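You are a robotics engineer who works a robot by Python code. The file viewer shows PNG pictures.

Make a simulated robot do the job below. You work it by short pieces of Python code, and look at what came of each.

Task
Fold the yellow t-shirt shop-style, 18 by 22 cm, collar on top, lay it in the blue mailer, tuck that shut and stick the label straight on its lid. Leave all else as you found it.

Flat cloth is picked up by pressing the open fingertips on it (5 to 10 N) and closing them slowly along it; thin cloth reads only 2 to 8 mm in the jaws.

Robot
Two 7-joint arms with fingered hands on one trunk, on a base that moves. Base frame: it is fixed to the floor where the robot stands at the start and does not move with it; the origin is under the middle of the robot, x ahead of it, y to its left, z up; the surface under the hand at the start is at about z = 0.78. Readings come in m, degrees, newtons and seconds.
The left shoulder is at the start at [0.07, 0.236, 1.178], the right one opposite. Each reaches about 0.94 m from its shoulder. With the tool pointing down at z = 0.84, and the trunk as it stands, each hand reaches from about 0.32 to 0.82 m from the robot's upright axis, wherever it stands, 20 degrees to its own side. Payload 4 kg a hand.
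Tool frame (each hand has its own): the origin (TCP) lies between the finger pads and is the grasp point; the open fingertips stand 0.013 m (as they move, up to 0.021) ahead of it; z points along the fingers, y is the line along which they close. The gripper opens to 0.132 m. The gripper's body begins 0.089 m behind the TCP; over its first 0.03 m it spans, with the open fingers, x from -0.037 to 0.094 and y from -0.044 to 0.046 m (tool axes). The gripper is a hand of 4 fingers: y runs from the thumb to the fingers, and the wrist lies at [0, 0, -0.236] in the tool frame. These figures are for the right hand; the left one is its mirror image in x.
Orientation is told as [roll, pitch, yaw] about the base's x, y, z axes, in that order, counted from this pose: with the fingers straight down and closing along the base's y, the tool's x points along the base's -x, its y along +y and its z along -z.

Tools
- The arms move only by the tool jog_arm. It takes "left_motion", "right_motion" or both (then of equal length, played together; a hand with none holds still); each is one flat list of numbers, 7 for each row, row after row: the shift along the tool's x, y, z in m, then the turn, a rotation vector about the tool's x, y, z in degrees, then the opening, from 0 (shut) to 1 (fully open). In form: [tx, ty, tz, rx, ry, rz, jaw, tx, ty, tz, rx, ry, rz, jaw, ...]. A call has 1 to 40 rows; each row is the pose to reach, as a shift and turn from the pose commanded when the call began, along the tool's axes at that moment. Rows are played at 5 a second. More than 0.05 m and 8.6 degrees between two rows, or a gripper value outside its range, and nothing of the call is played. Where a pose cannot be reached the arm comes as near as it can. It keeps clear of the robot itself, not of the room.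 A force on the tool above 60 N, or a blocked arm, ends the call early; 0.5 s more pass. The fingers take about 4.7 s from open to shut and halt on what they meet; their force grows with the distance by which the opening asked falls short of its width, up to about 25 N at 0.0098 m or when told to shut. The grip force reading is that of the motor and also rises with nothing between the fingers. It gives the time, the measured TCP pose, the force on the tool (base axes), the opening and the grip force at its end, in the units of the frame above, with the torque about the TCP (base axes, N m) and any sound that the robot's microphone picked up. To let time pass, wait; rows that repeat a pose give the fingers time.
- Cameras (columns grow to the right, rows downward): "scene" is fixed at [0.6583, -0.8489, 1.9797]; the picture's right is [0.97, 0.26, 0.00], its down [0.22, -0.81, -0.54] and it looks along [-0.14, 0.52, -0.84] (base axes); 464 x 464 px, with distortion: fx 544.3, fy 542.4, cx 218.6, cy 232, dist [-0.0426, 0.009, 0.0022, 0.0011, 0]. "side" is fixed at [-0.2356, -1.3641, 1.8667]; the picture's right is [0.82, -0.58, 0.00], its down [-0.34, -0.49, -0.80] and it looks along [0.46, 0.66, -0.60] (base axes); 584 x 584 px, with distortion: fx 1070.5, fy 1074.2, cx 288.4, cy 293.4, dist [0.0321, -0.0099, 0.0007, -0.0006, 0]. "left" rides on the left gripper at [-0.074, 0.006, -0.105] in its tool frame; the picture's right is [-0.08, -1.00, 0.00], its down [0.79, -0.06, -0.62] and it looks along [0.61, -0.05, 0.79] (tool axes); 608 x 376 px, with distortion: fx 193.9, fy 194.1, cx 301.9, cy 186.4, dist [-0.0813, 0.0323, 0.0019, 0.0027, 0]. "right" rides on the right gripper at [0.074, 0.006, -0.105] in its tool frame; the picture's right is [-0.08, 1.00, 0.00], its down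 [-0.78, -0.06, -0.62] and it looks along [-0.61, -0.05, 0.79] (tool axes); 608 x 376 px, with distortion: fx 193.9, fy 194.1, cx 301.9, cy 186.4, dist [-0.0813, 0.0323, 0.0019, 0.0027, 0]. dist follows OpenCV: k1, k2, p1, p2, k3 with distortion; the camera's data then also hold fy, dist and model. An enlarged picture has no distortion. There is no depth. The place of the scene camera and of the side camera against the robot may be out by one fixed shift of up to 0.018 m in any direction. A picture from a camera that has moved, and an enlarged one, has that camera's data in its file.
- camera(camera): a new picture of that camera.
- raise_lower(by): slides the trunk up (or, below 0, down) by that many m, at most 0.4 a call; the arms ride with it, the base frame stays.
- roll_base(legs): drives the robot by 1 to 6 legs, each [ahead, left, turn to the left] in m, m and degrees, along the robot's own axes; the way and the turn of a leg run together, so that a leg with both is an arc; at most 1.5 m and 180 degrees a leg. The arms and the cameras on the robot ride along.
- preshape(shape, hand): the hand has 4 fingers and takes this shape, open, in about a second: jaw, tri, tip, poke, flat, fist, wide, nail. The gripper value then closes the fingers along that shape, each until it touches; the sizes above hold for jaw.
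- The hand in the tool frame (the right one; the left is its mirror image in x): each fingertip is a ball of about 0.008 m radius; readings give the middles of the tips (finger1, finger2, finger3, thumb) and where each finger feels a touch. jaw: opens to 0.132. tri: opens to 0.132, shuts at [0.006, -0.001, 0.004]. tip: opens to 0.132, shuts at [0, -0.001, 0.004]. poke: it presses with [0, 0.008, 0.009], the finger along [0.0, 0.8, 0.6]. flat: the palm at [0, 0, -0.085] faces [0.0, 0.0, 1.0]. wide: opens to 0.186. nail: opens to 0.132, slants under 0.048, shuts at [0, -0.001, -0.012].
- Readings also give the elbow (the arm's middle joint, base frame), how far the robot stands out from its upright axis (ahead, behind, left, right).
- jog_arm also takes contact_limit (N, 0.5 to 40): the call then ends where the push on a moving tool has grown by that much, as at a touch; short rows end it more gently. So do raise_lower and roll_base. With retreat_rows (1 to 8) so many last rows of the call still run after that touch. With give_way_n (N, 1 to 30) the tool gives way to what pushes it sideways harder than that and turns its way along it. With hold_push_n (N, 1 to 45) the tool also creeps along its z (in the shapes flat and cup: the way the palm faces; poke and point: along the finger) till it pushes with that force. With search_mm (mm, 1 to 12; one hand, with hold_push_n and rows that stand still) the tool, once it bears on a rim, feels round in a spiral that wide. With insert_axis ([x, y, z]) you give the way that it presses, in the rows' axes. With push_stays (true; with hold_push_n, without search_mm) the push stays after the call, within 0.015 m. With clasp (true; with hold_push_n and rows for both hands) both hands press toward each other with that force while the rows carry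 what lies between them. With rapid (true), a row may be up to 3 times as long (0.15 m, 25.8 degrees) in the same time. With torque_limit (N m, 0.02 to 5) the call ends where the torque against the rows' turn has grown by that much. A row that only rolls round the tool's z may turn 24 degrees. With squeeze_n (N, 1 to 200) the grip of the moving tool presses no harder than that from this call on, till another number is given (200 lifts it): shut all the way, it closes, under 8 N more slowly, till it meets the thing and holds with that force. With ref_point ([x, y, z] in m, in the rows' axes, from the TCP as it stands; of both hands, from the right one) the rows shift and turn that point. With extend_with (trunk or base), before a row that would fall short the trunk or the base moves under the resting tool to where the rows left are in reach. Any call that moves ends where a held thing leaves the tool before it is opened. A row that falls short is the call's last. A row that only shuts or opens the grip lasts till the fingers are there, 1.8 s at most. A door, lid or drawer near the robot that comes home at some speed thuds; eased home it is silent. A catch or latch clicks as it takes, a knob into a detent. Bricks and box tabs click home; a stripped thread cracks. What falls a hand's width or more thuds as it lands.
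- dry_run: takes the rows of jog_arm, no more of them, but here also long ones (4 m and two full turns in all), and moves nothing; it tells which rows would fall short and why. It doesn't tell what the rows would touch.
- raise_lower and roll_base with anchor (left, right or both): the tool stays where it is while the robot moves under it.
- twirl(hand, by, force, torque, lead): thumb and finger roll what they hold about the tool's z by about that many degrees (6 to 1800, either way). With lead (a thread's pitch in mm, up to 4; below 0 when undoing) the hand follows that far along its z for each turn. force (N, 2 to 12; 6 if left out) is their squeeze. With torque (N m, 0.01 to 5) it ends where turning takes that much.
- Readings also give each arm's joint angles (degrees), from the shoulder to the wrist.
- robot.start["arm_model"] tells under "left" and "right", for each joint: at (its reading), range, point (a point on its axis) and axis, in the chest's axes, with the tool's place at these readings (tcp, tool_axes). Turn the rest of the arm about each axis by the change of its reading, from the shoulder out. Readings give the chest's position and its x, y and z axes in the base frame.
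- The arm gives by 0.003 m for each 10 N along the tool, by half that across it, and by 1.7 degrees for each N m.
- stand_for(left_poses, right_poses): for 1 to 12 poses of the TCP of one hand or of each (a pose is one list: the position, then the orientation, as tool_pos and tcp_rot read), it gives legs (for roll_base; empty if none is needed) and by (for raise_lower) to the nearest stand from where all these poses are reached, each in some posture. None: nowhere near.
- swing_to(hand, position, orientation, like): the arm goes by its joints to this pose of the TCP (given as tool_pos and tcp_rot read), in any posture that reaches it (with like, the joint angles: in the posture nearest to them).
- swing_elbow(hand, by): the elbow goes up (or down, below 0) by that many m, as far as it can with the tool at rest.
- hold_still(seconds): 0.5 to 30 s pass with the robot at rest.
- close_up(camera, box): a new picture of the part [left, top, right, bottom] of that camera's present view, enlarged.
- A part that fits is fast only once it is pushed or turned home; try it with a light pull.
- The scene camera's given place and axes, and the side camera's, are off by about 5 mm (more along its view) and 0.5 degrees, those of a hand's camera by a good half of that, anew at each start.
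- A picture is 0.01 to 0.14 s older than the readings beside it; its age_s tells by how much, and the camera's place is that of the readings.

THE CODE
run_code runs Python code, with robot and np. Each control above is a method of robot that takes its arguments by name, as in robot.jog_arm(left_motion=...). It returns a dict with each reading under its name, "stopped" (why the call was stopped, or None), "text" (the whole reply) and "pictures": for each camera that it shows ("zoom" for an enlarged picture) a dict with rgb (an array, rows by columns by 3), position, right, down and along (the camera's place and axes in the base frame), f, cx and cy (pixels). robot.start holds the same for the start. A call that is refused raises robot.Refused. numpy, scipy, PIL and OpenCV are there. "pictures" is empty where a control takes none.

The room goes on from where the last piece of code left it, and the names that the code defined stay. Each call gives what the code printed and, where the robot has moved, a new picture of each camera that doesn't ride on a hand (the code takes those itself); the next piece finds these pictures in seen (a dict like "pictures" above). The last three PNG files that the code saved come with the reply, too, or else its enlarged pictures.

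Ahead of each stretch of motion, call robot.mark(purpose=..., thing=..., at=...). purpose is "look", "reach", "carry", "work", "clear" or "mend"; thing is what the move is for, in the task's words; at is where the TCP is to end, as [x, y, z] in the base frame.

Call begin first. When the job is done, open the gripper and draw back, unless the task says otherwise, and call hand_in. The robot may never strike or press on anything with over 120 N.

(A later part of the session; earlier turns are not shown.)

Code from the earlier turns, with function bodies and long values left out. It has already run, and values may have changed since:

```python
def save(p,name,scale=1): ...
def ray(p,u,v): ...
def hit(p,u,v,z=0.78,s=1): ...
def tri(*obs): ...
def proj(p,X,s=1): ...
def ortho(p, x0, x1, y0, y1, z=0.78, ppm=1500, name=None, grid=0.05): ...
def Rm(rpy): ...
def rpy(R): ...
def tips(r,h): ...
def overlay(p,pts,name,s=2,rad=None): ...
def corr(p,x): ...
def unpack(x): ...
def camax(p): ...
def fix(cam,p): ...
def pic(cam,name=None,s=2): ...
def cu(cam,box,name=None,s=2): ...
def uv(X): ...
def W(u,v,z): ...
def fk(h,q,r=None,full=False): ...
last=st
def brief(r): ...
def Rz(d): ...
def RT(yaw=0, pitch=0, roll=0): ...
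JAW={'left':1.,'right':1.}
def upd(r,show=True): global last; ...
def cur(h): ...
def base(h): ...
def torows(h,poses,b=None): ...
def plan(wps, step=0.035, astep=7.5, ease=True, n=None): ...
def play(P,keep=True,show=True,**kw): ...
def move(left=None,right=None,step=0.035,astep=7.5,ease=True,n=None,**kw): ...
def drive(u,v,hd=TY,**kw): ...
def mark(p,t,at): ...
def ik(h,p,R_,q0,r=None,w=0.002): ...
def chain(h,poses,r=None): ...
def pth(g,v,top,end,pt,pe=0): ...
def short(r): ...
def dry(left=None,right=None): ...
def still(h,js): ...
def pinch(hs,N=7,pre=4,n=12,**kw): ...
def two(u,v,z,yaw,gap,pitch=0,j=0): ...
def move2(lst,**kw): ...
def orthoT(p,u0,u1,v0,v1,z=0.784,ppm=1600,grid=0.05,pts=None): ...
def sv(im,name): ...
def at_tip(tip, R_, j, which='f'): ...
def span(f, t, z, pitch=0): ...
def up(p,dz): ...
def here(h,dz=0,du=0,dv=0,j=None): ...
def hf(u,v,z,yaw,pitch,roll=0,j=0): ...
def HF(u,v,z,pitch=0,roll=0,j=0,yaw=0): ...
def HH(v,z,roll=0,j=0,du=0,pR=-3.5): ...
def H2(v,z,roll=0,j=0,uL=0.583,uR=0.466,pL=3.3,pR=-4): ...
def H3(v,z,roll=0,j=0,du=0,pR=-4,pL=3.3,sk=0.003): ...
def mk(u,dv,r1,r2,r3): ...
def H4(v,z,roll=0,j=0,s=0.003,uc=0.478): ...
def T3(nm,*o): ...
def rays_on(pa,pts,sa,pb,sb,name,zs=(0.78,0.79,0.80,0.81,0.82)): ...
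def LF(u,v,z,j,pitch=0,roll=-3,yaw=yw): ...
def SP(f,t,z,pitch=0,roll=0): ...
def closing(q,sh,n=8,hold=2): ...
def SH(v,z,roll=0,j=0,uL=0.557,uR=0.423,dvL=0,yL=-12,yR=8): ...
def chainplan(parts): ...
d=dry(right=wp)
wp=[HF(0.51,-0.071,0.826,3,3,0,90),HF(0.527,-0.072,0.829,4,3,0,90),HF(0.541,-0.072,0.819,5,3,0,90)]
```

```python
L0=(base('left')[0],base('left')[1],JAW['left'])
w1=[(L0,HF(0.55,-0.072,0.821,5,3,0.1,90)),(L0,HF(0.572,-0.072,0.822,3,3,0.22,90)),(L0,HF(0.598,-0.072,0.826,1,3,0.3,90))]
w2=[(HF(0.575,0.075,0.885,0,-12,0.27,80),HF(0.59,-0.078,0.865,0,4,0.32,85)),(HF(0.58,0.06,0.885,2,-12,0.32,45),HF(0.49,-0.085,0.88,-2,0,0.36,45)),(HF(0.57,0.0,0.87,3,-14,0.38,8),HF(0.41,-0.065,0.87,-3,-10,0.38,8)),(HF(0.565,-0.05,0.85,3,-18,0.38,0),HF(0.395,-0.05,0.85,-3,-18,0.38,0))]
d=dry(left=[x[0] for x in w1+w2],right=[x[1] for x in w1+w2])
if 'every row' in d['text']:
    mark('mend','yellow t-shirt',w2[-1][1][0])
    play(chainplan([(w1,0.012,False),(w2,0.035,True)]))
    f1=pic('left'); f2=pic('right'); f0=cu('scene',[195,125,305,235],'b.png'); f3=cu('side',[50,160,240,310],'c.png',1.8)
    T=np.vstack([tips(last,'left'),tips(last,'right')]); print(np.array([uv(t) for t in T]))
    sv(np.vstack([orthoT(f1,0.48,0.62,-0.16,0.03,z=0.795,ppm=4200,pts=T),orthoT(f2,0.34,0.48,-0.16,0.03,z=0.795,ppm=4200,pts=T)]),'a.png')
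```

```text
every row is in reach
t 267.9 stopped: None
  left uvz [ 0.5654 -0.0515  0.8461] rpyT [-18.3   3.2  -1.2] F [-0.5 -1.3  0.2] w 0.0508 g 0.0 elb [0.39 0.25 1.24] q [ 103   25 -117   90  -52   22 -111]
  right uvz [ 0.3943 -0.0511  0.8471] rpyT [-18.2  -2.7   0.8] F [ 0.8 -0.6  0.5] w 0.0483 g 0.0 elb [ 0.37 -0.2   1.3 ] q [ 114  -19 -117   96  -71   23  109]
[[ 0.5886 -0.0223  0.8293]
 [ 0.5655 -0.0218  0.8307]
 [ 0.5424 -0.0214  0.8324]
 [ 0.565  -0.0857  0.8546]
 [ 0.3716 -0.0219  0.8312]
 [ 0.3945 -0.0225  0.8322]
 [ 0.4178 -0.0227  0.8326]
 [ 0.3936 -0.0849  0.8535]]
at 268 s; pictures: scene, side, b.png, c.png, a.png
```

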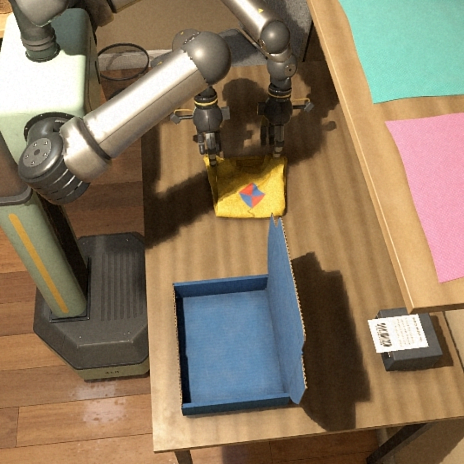

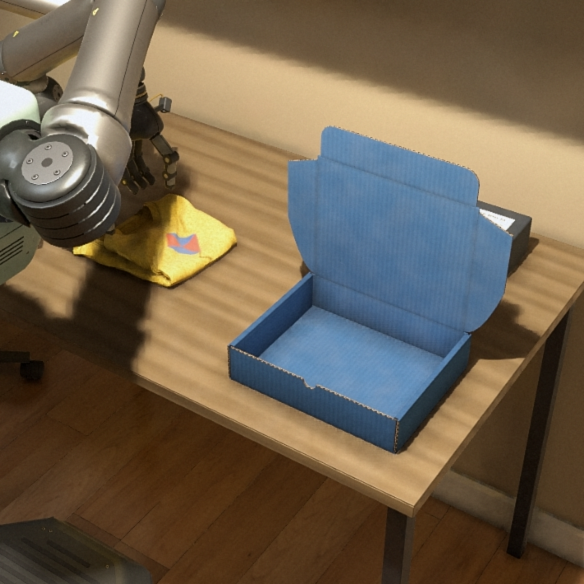

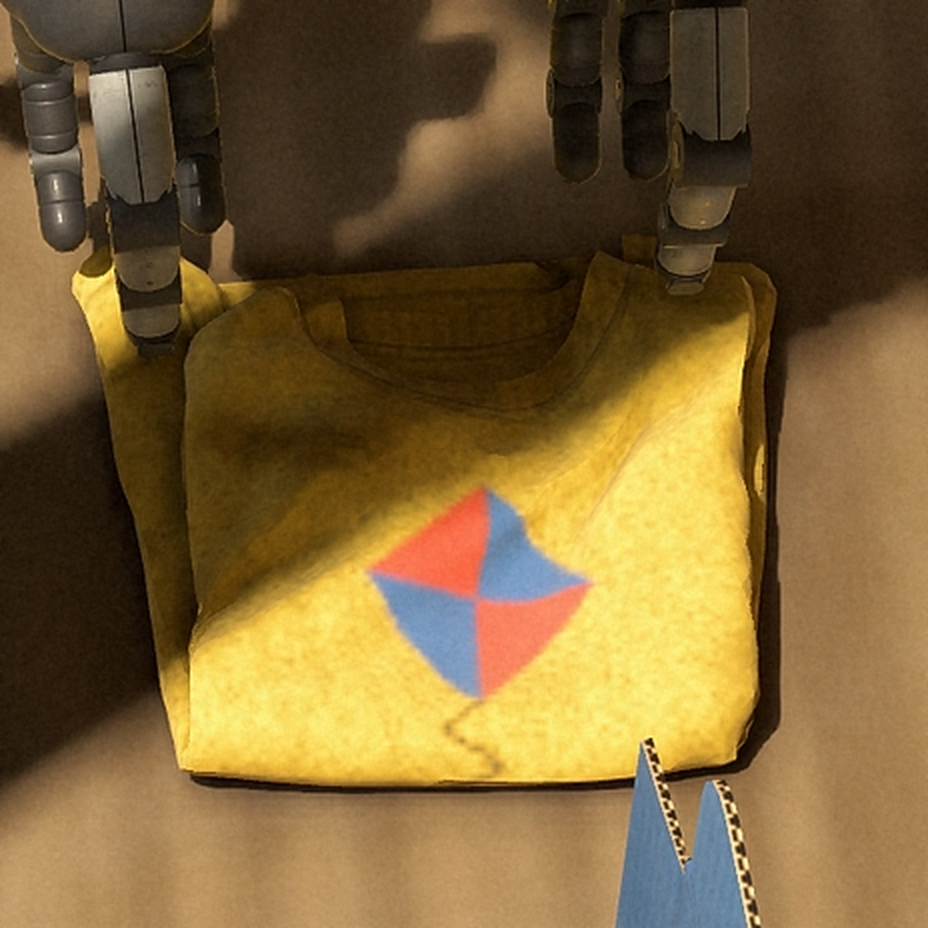

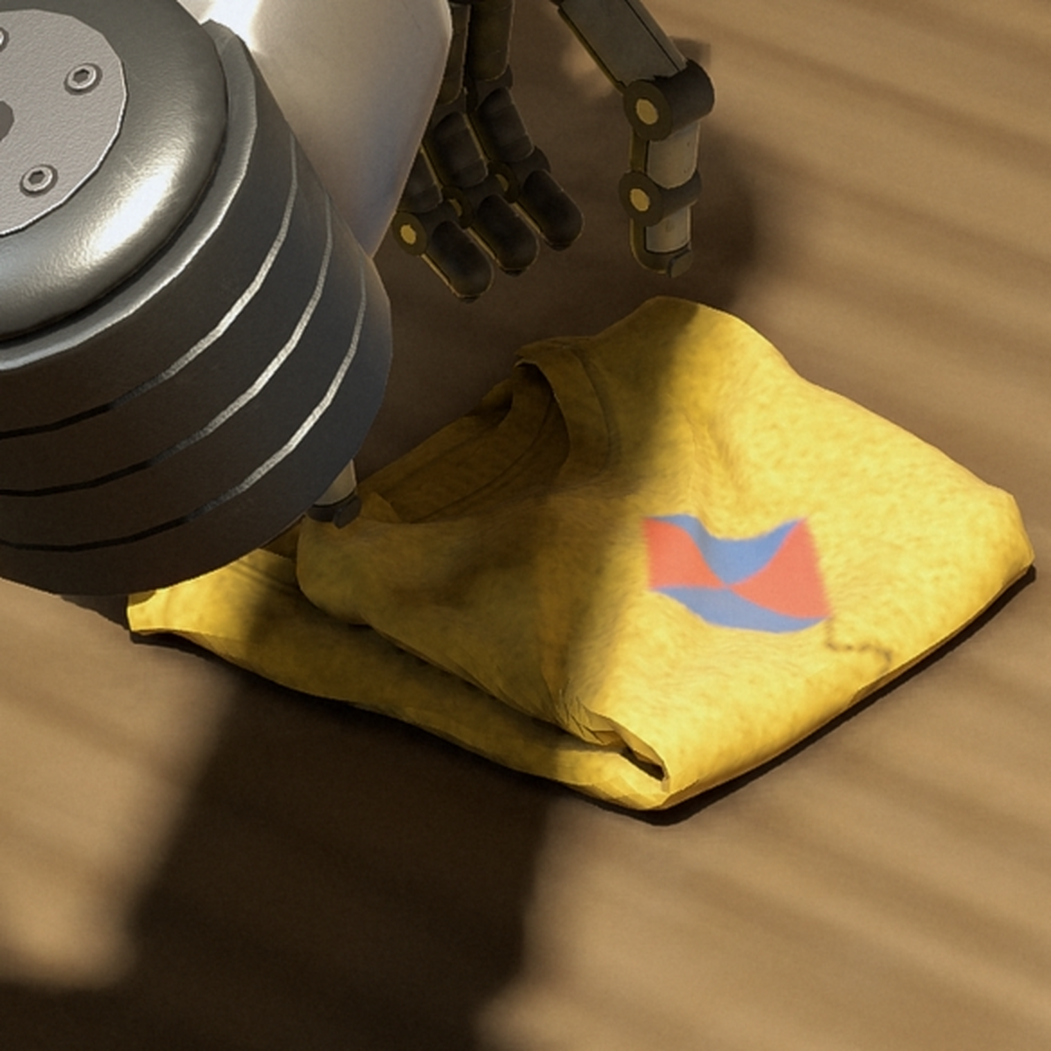

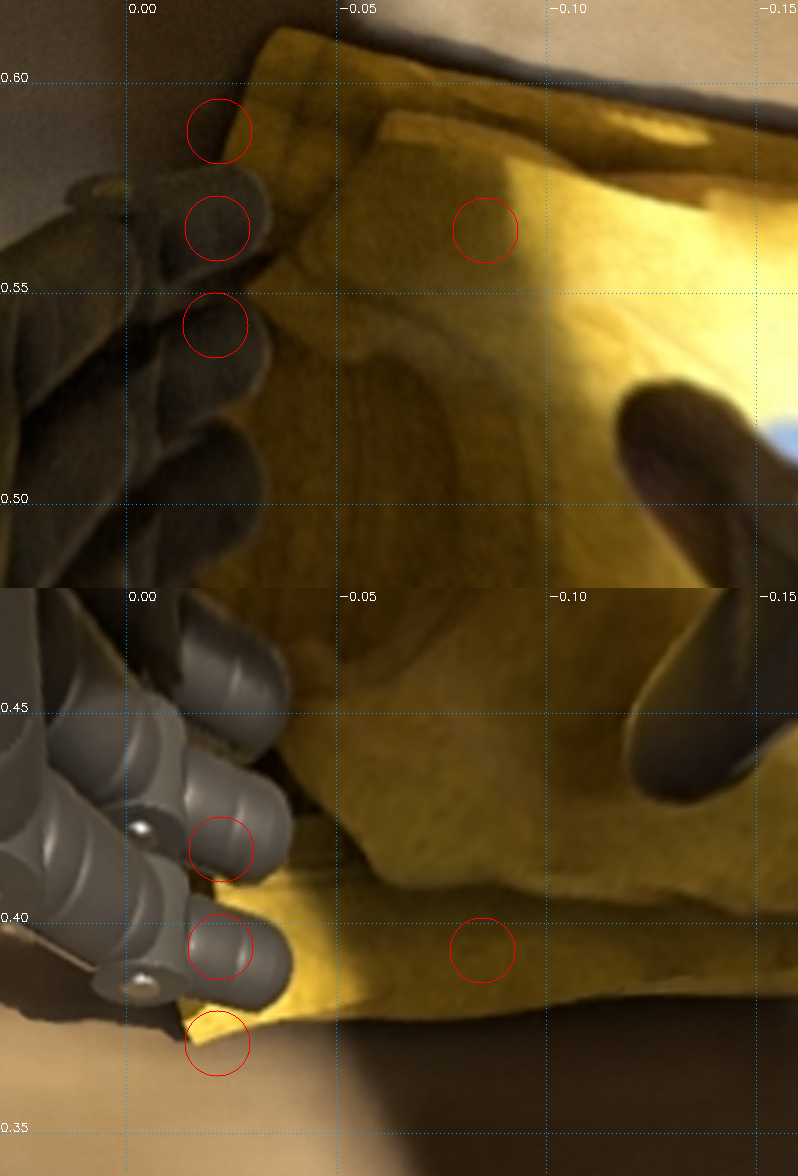

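```python
def TH(u,v,zc,pitch=0,roll=-3,j=0.38,yaw=0):
    R_=RT(yaw,pitch,roll); off=np.array([0,-(0.010+0.066*j),0.004])
    return (W(u,v,zc)-R_@off,R_,j)
wp=[(TH(0.595,-0.05,0.842,3,-8),TH(0.39,-0.035,0.842,-3,-8)),(TH(0.601,-0.040,0.817,3),TH(0.385,-0.023,0.817,-3))]
d=dry(left=[x[0] for x in wp],right=[x[1] for x in wp])
if 'every row' in d['text']:
    mark('mend','yellow t-shirt',wp[-1][1][0])
    move2(wp,step=0.025)
    f1=pic('left','b.png'); f2=pic('right','c.png'); f0=cu('scene',[195,125,305,235])
    T=np.vstack([tips(last,'left'),tips(last,'right')]); print(np.array([uv(t) for t in T]))
    sv(np.vstack([orthoT(f1,0.5,0.63,-0.13,0.04,z=0.795,ppm=4500,pts=T),orthoT(f2,0.35,0.48,-0.13,0.04,z=0.795,ppm=4500,pts=T)]),'a.png')
```

```text
every row is in reach
t 269.7 stopped: None
  left uvz [ 0.6012 -0.0059  0.8155] rpyT [-3.2  3.2 -0.5] F [-0.5 -0.4  0. ] w 0.0508 g 0.0 elb [0.41 0.18 1.24] q [ 104   14 -125   76  -60   24 -116]
  right uvz [0.3843 0.0108 0.8158] rpyT [-3.4 -3.   0. ] F [0.2 0.  0.2] w 0.0483 g 0.1 elb [ 0.39 -0.22  1.27] q [ 108  -16 -115   98  -62   12  113]
[[ 0.6246  0.0267  0.807 ]
 [ 0.6015  0.0269  0.8083]
 [ 0.5784  0.0269  0.8101]
 [ 0.6008 -0.041   0.8148]
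 [ 0.3617  0.0432  0.8078]
 [ 0.3846  0.0422  0.8087]
 [ 0.4073  0.0432  0.8093]
 [ 0.3836 -0.0235  0.8134]]
at 270 s; pictures: scene, side, b.png, c.png, a.png
```

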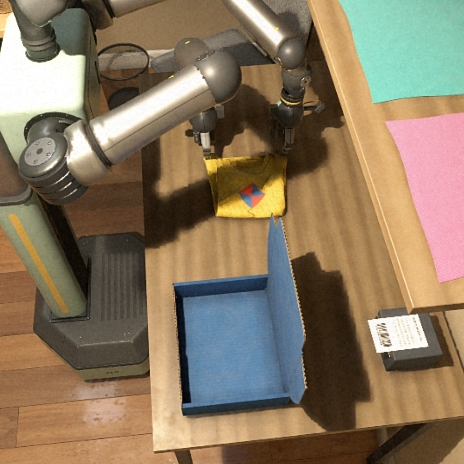

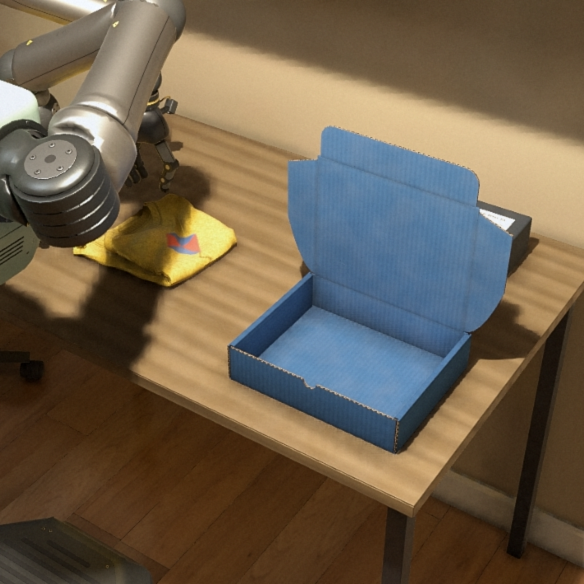

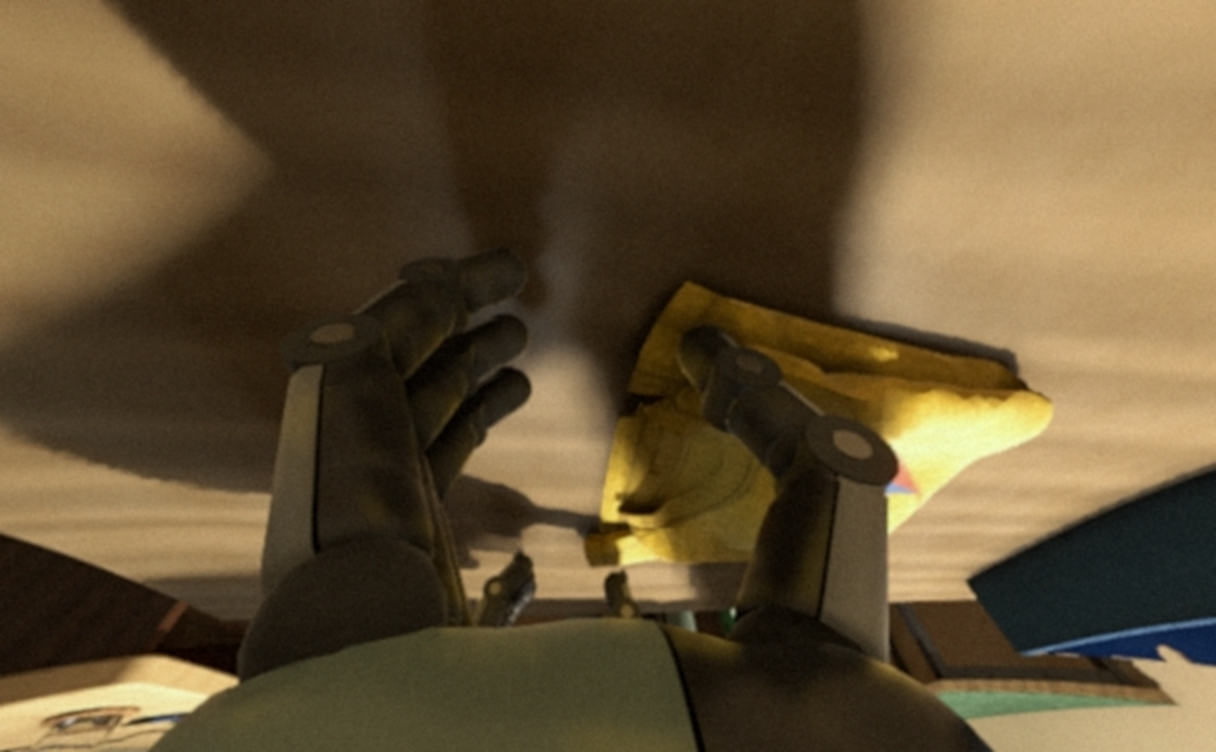

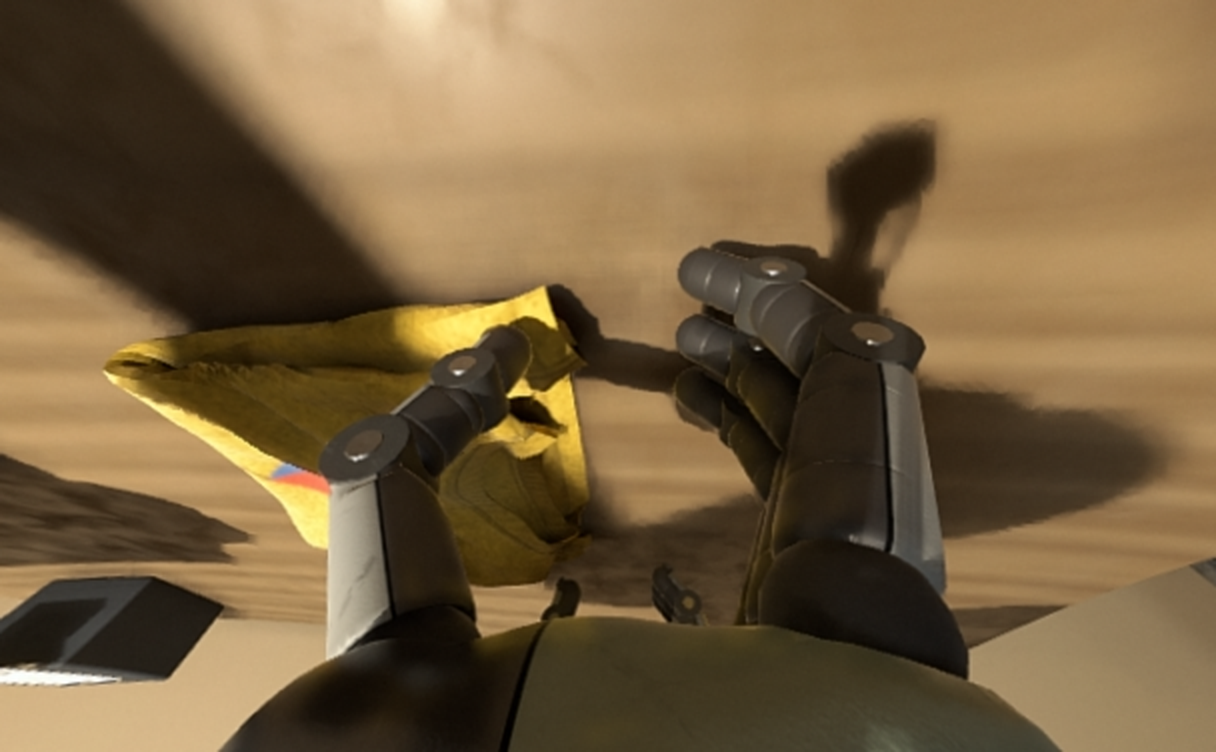

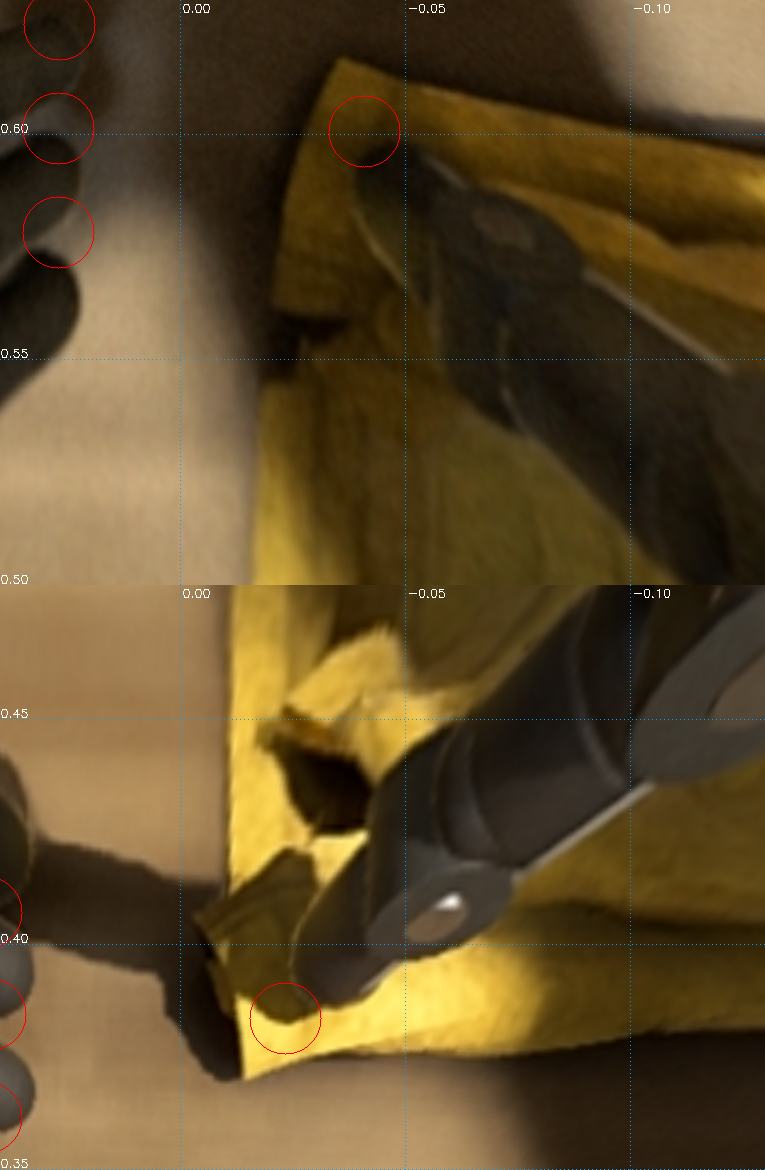

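```python
wp=[(TH(0.602,-0.040,0.7975,3,0),TH(0.384,-0.022,0.801,-3,-1)),(TH(0.585,-0.033,0.797,3,0),TH(0.405,-0.016,0.8005,-3,-1)),(TH(0.568,-0.027,0.7965,3,0),TH(0.427,-0.012,0.80,-3,-1))]
mark('mend','yellow t-shirt',wp[-1][1][0])
move2(wp,step=0.009)
f1=pic('left','b.png'); f2=pic('right','c.png'); f0=cu('scene',[195,125,305,235],'a.png')
T=np.vstack([tips(last,'left'),tips(last,'right')]); print(np.array([uv(t) for t in T]))
```

```text
t 271.9 stopped: None
  left uvz [0.569  0.0065 0.7972] rpyT [-0.4  3.  -0.3] F [-0.2 -0.2 -0.2] w 0.0508 g 0.0 elb [0.41 0.2  1.24] q [ 104   16 -127   85  -59   19 -111]
  right uvz [0.4264 0.0219 0.7999] rpyT [-1.4 -3.  -0.1] F [-0.1 -0.2  0.5] w 0.0483 g 0.0 elb [ 0.39 -0.22  1.25] q [ 105  -16 -118   90  -60   12  106]
[[ 0.5924  0.0395  0.7903]
 [ 0.5693  0.0396  0.7917]
 [ 0.5462  0.0395  0.7933]
 [ 0.5686 -0.0286  0.7948]
 [ 0.4037  0.0545  0.793 ]
 [ 0.4266  0.0535  0.7939]
 [ 0.4493  0.0545  0.7945]
 [ 0.4257 -0.0123  0.7963]]
at 272 s; pictures: scene, side, b.png, c.png, a.png
```

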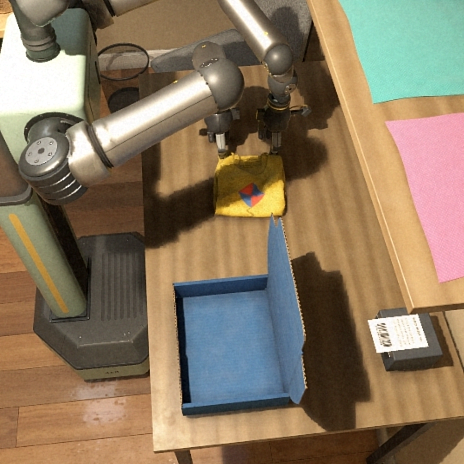

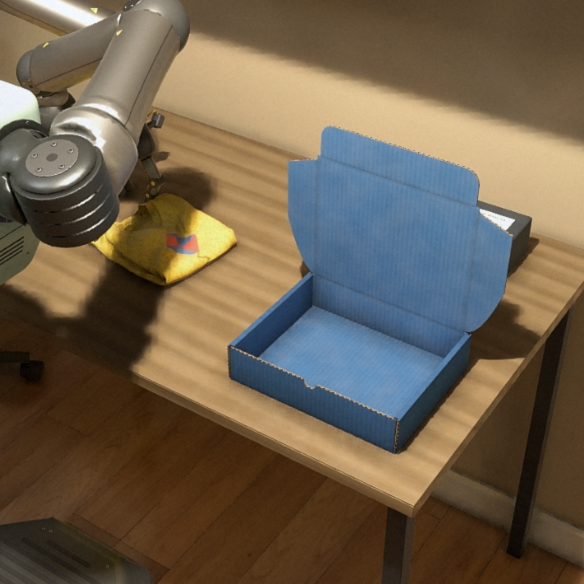

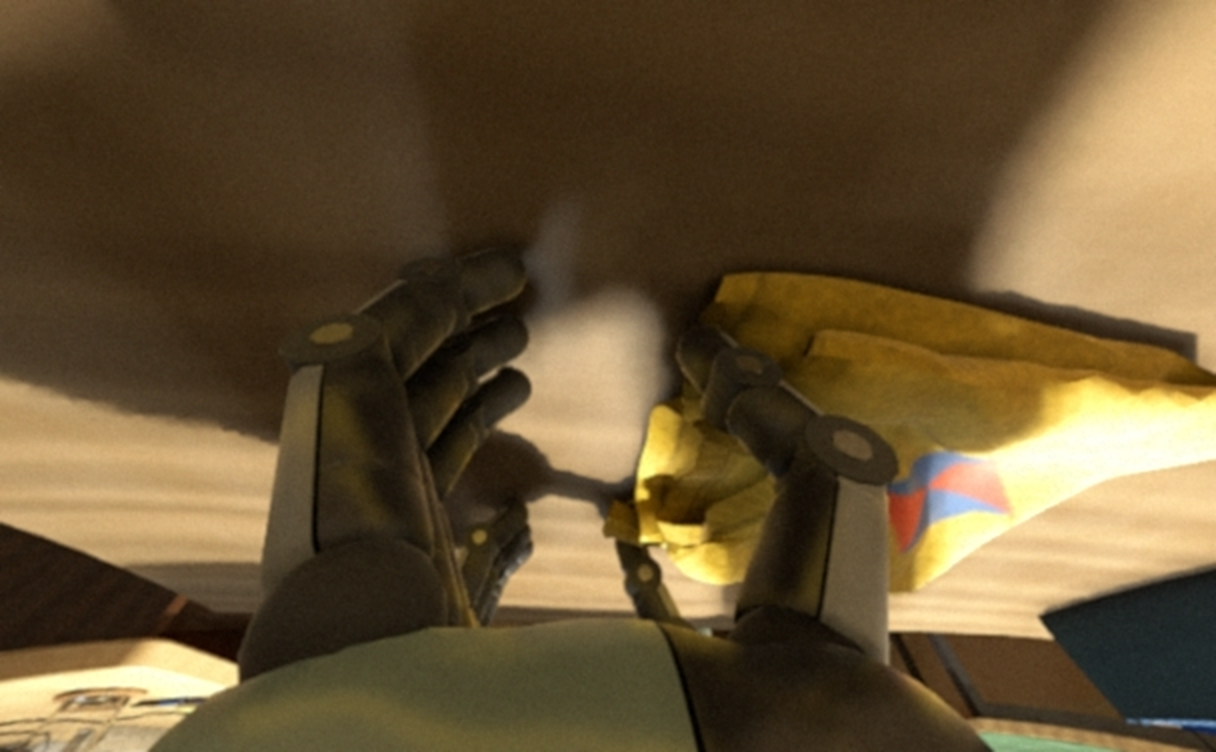

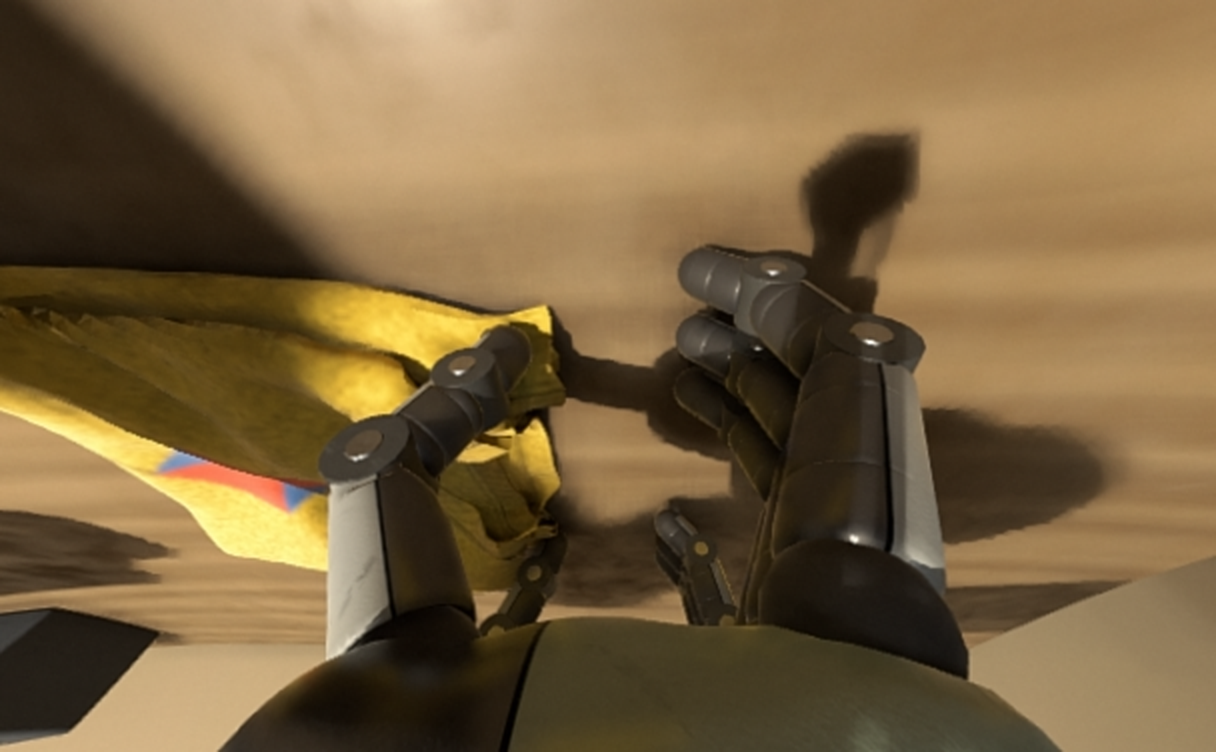

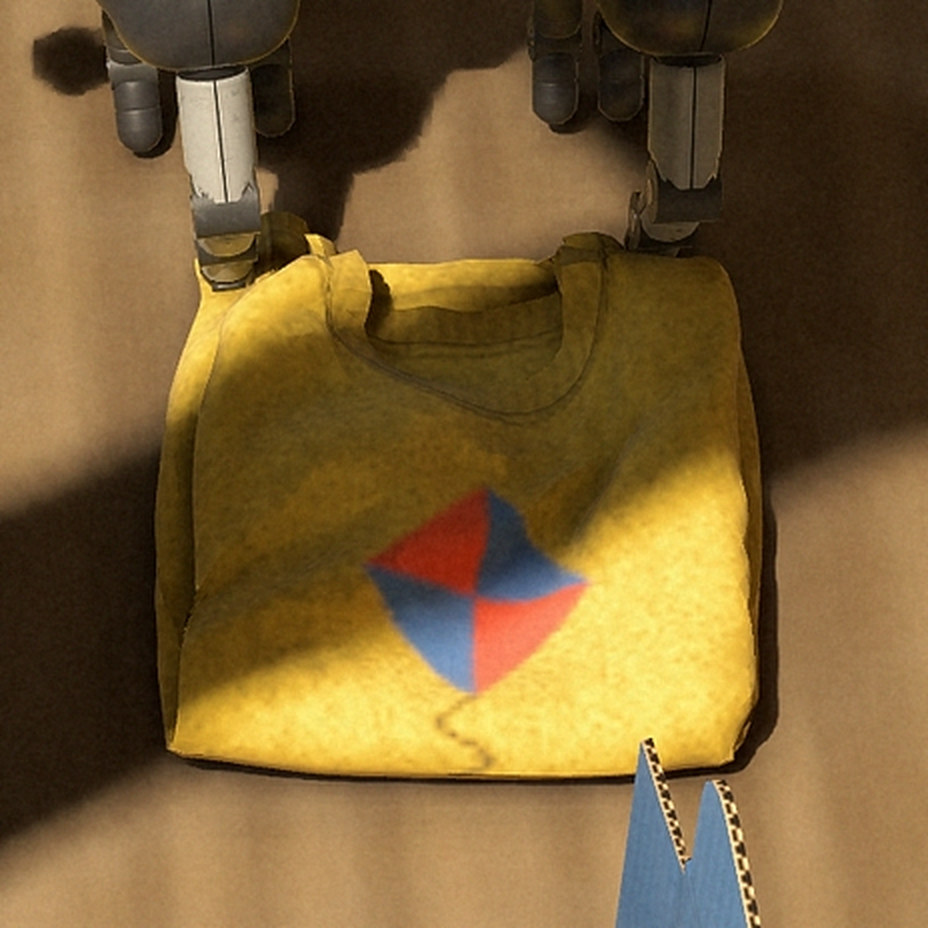

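```python
sv(orthoT(f0,0.35,0.63,-0.27,0.03,z=0.795,ppm=3400),'a.png')
f3=cu('side',[70,160,250,310],'b.png',1.8)
sv(np.vstack([orthoT(f1,0.49,0.63,-0.25,0.04,z=0.79,ppm=3600),orthoT(f2,0.35,0.49,-0.25,0.04,z=0.79,ppm=3600)]),'c.png')
```

```text
at 272 s; pictures: a.png, b.png, c.png
```

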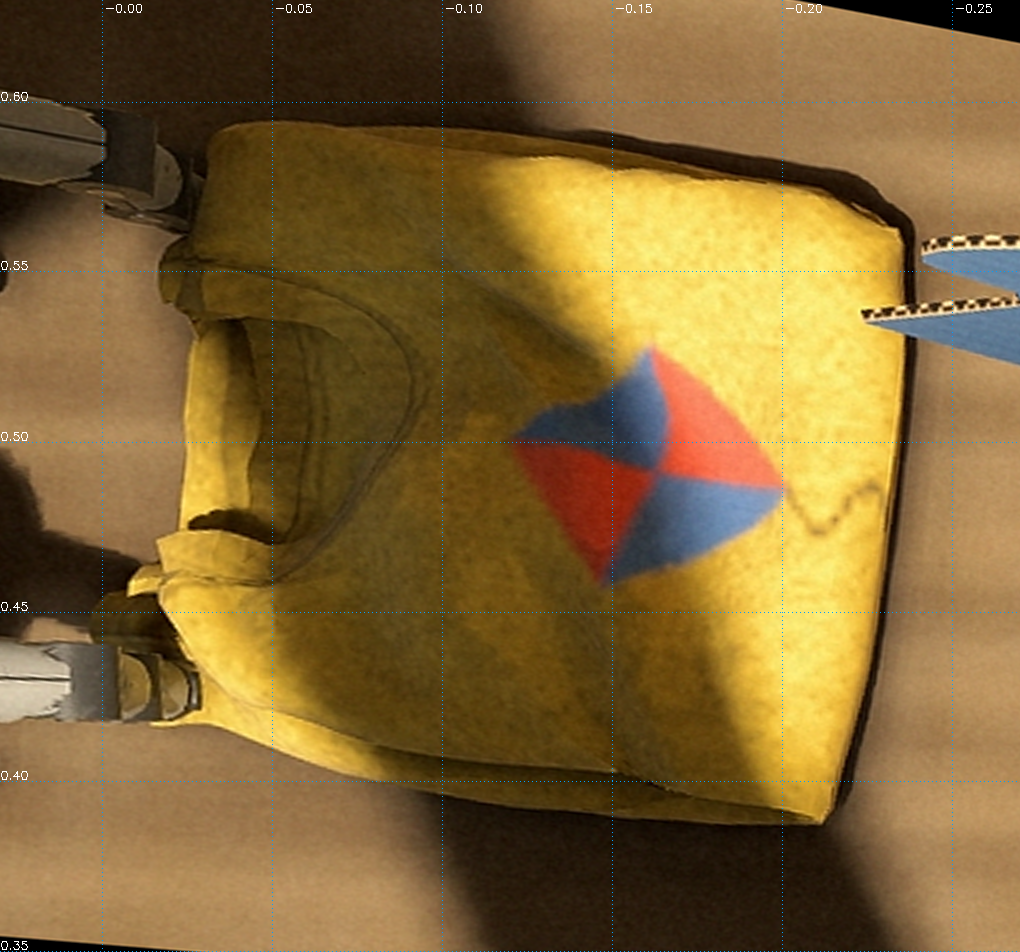

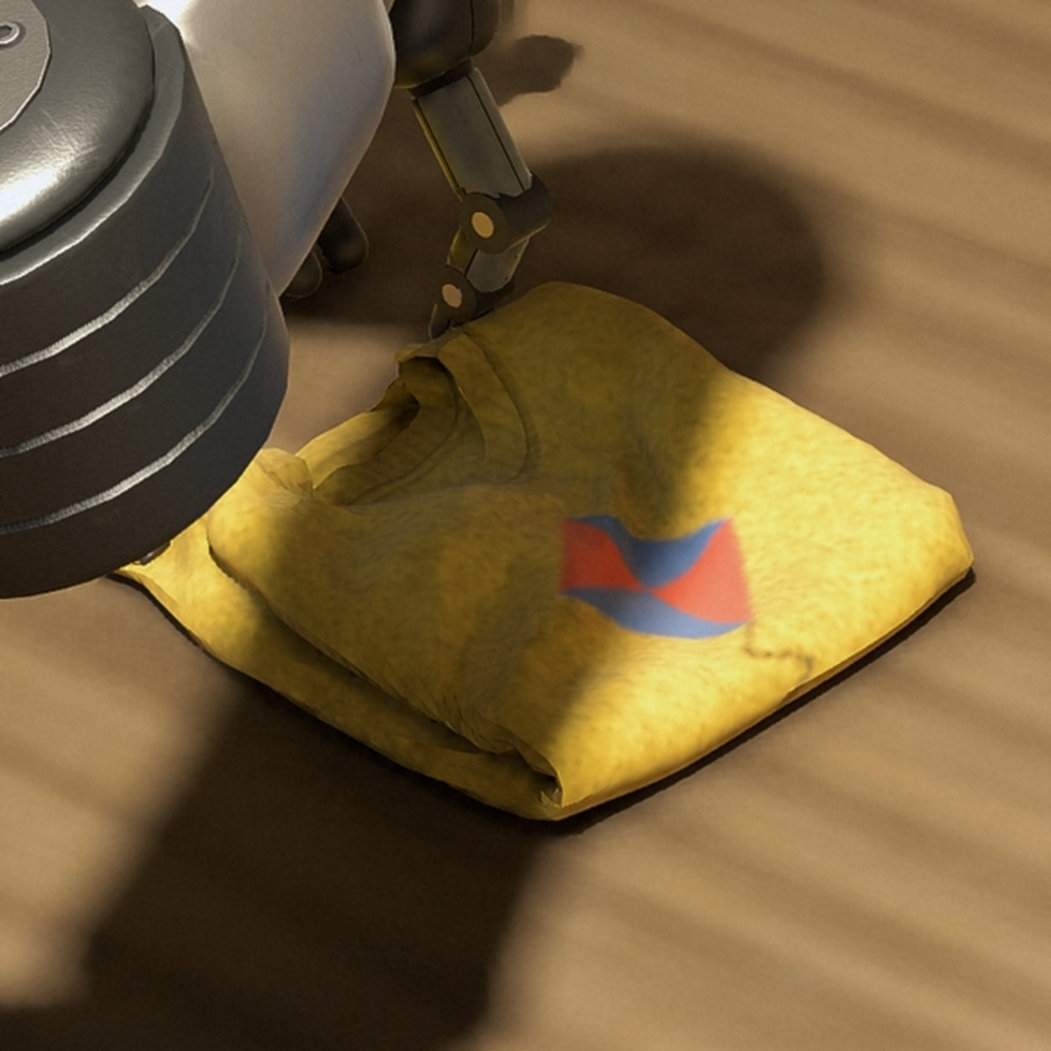

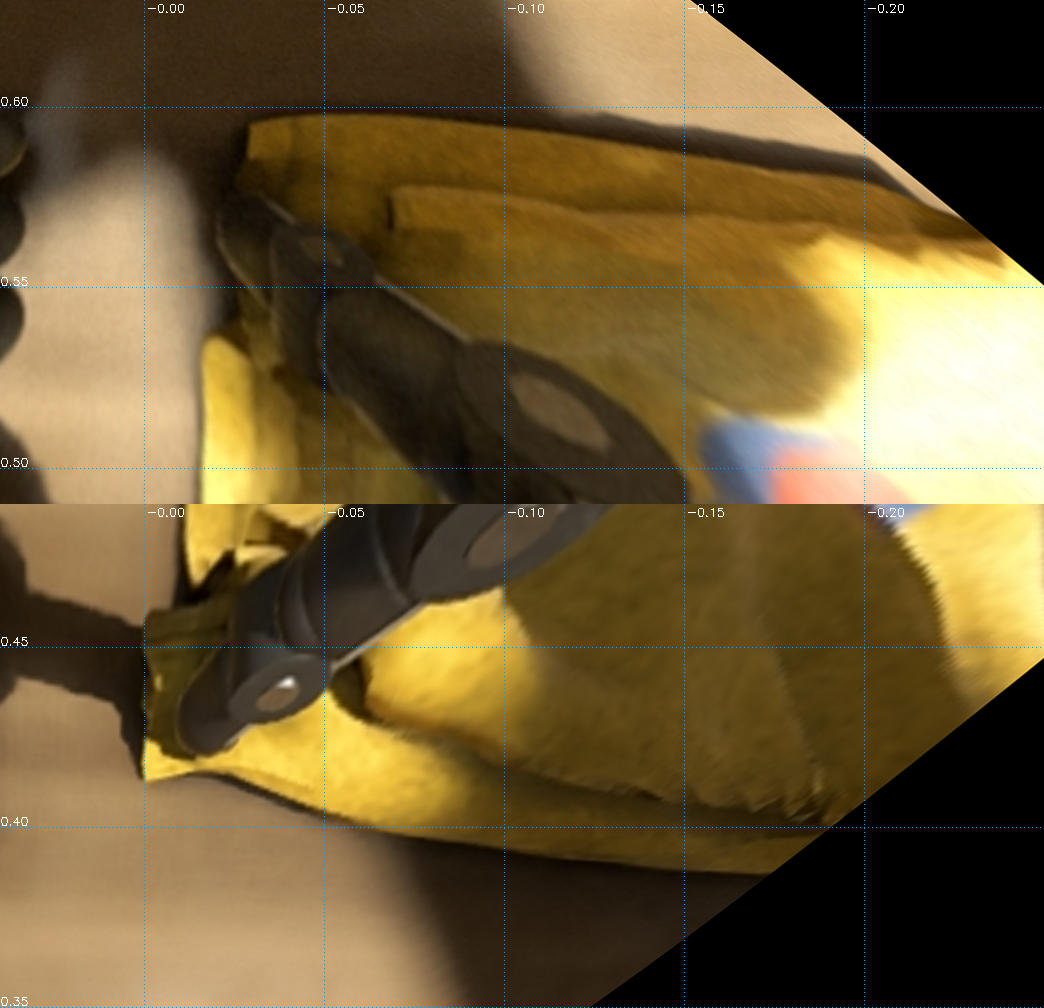

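```python
g1=cu('left',[285,150,415,300],'a.png'); g2=cu('right',[190,150,320,300],'b.png')
T3('far collar tip',(f0,562,248,2),(f3,400,362,1.8))
T3('far shoulder',(f0,718,260,2),(f3,560,282,1.8))
T3('near collar tip',(f0,358,250,2),(f3,303,460,1.8))
T3('kite top',(f0,484,487,2),(f3,562,520,1.8))
T3('kite near',(f0,366,568,2),(f3,562,590,1.8))
T3('kite far',(f0,589,583,2),(f3,732,520,1.8))
T3('kite bot',(f0,474,693,2),(f3,750,622,1.8))
```

```text
far collar tip [ 0.5381 -0.03    0.8049] [0.0008, 0.0008]
far shoulder [ 0.5855 -0.0556  0.8204] [0.0008, 0.0008]
near collar tip [ 0.4696 -0.0431  0.8161] [0.0068, 0.0068]
kite top [ 0.4988 -0.1262  0.8036] [0.0004, 0.0004]
kite near [ 0.4554 -0.1628  0.816 ] [0.001, 0.001]
kite far [ 0.5265 -0.1693  0.8049] [0.0001, 0.0001]
kite bot [ 0.4842 -0.2089  0.8069] [0.0, 0.0]
at 272 s; pictures: a.png, b.png
```

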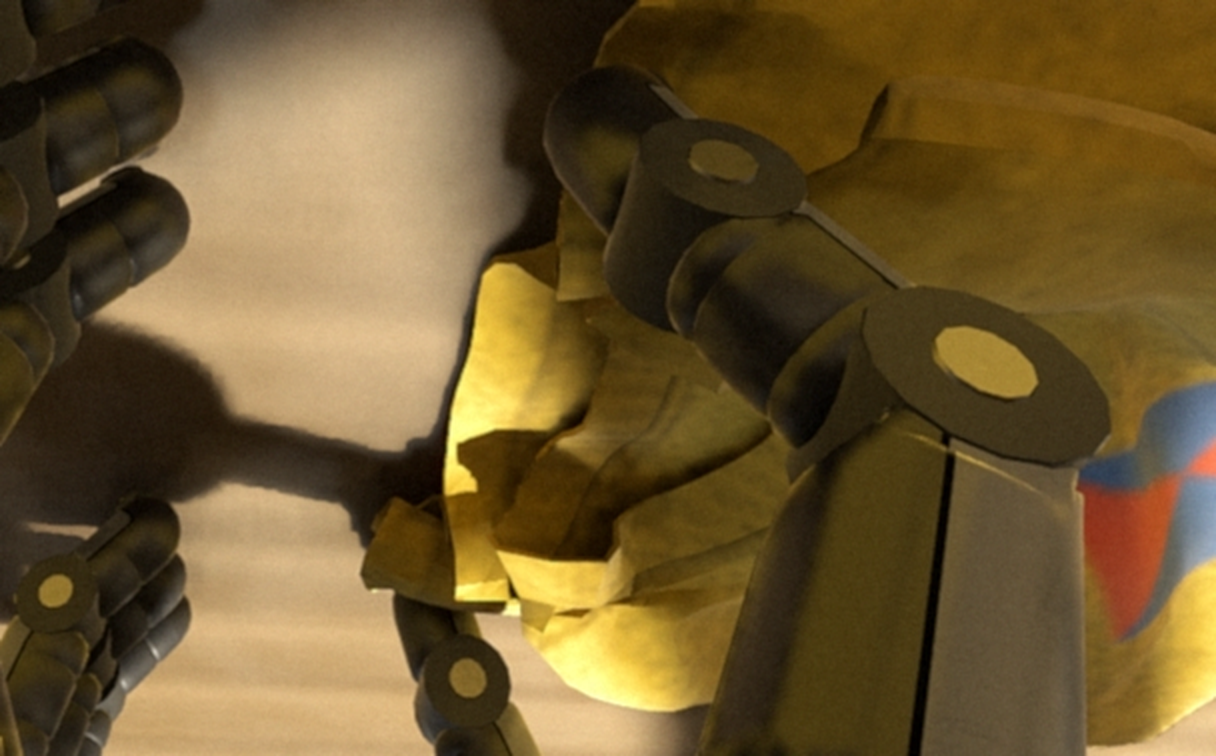

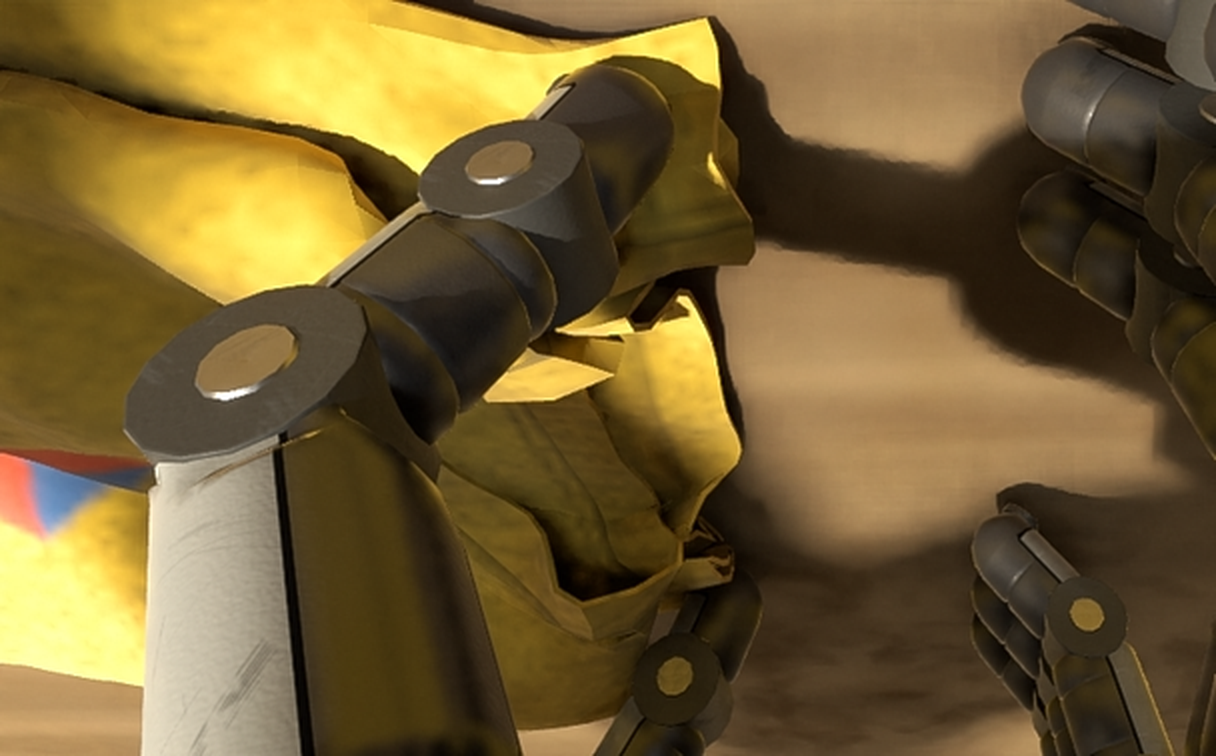

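```python
fR,tR=(0.444,0.011),(0.437,-0.080); fL,tL=(0.567,-0.008),(0.559,-0.094)
wp=[(here('left',0.022,j=0.42),here('right',0.022,j=0.42)),(SP((0.567,0.015),(0.563,-0.065),0.842,3,-4),SP((0.437,0.03),(0.433,-0.05),0.842,-3.5,-4)),(SP(fL,tL,0.842,3,-6),SP(fR,tR,0.842,-3.5,-6))]
d=dry(left=[x[0] for x in wp],right=[x[1] for x in wp])
if 'every row' in d['text']:
    mark('reach','yellow t-shirt',wp[-1][1][0])
    move2(wp,step=0.014)
    f1=pic('left'); f2=pic('right','c.png'); f0=cu('scene',[195,125,305,235],'b.png')
    T=np.vstack([tips(last,'left'),tips(last,'right')]); print(np.array([uv(t) for t in T]))
    sv(np.vstack([orthoT(f1,0.5,0.63,-0.15,0.04,z=0.792,ppm=4500,pts=T),orthoT(f2,0.37,0.5,-0.15,0.04,z=0.792,ppm=4500,pts=T)]),'a.png')
```

```text
every row is in reach
t 274.2 stopped: None
  left uvz [ 0.5632 -0.0517  0.8387] rpyT [-6.5  2.8 -5.7] F [-0.6 -0.4  0. ] w 0.0672 g 0.1 elb [0.4  0.19 1.26] q [ 107   14 -122   86  -58   23 -112]
  right uvz [ 0.4401 -0.0348  0.8391] rpyT [-5.8 -3.7 -3.8] F [0.4 0.2 0.4] w 0.0726 g 0.1 elb [ 0.39 -0.26  1.28] q [ 110   -9 -116   96  -66   15  107]
[[ 0.5901 -0.0129  0.8276]
 [ 0.5666 -0.0107  0.8283]
 [ 0.5442 -0.0081  0.8302]
 [ 0.5588 -0.0957  0.8412]
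 [ 0.4203  0.0098  0.8289]
 [ 0.443   0.0078  0.8303]
 [ 0.4671  0.0068  0.8318]
 [ 0.4374 -0.0812  0.8392]]
at 274 s; pictures: scene, side, c.png, b.png, a.png
```

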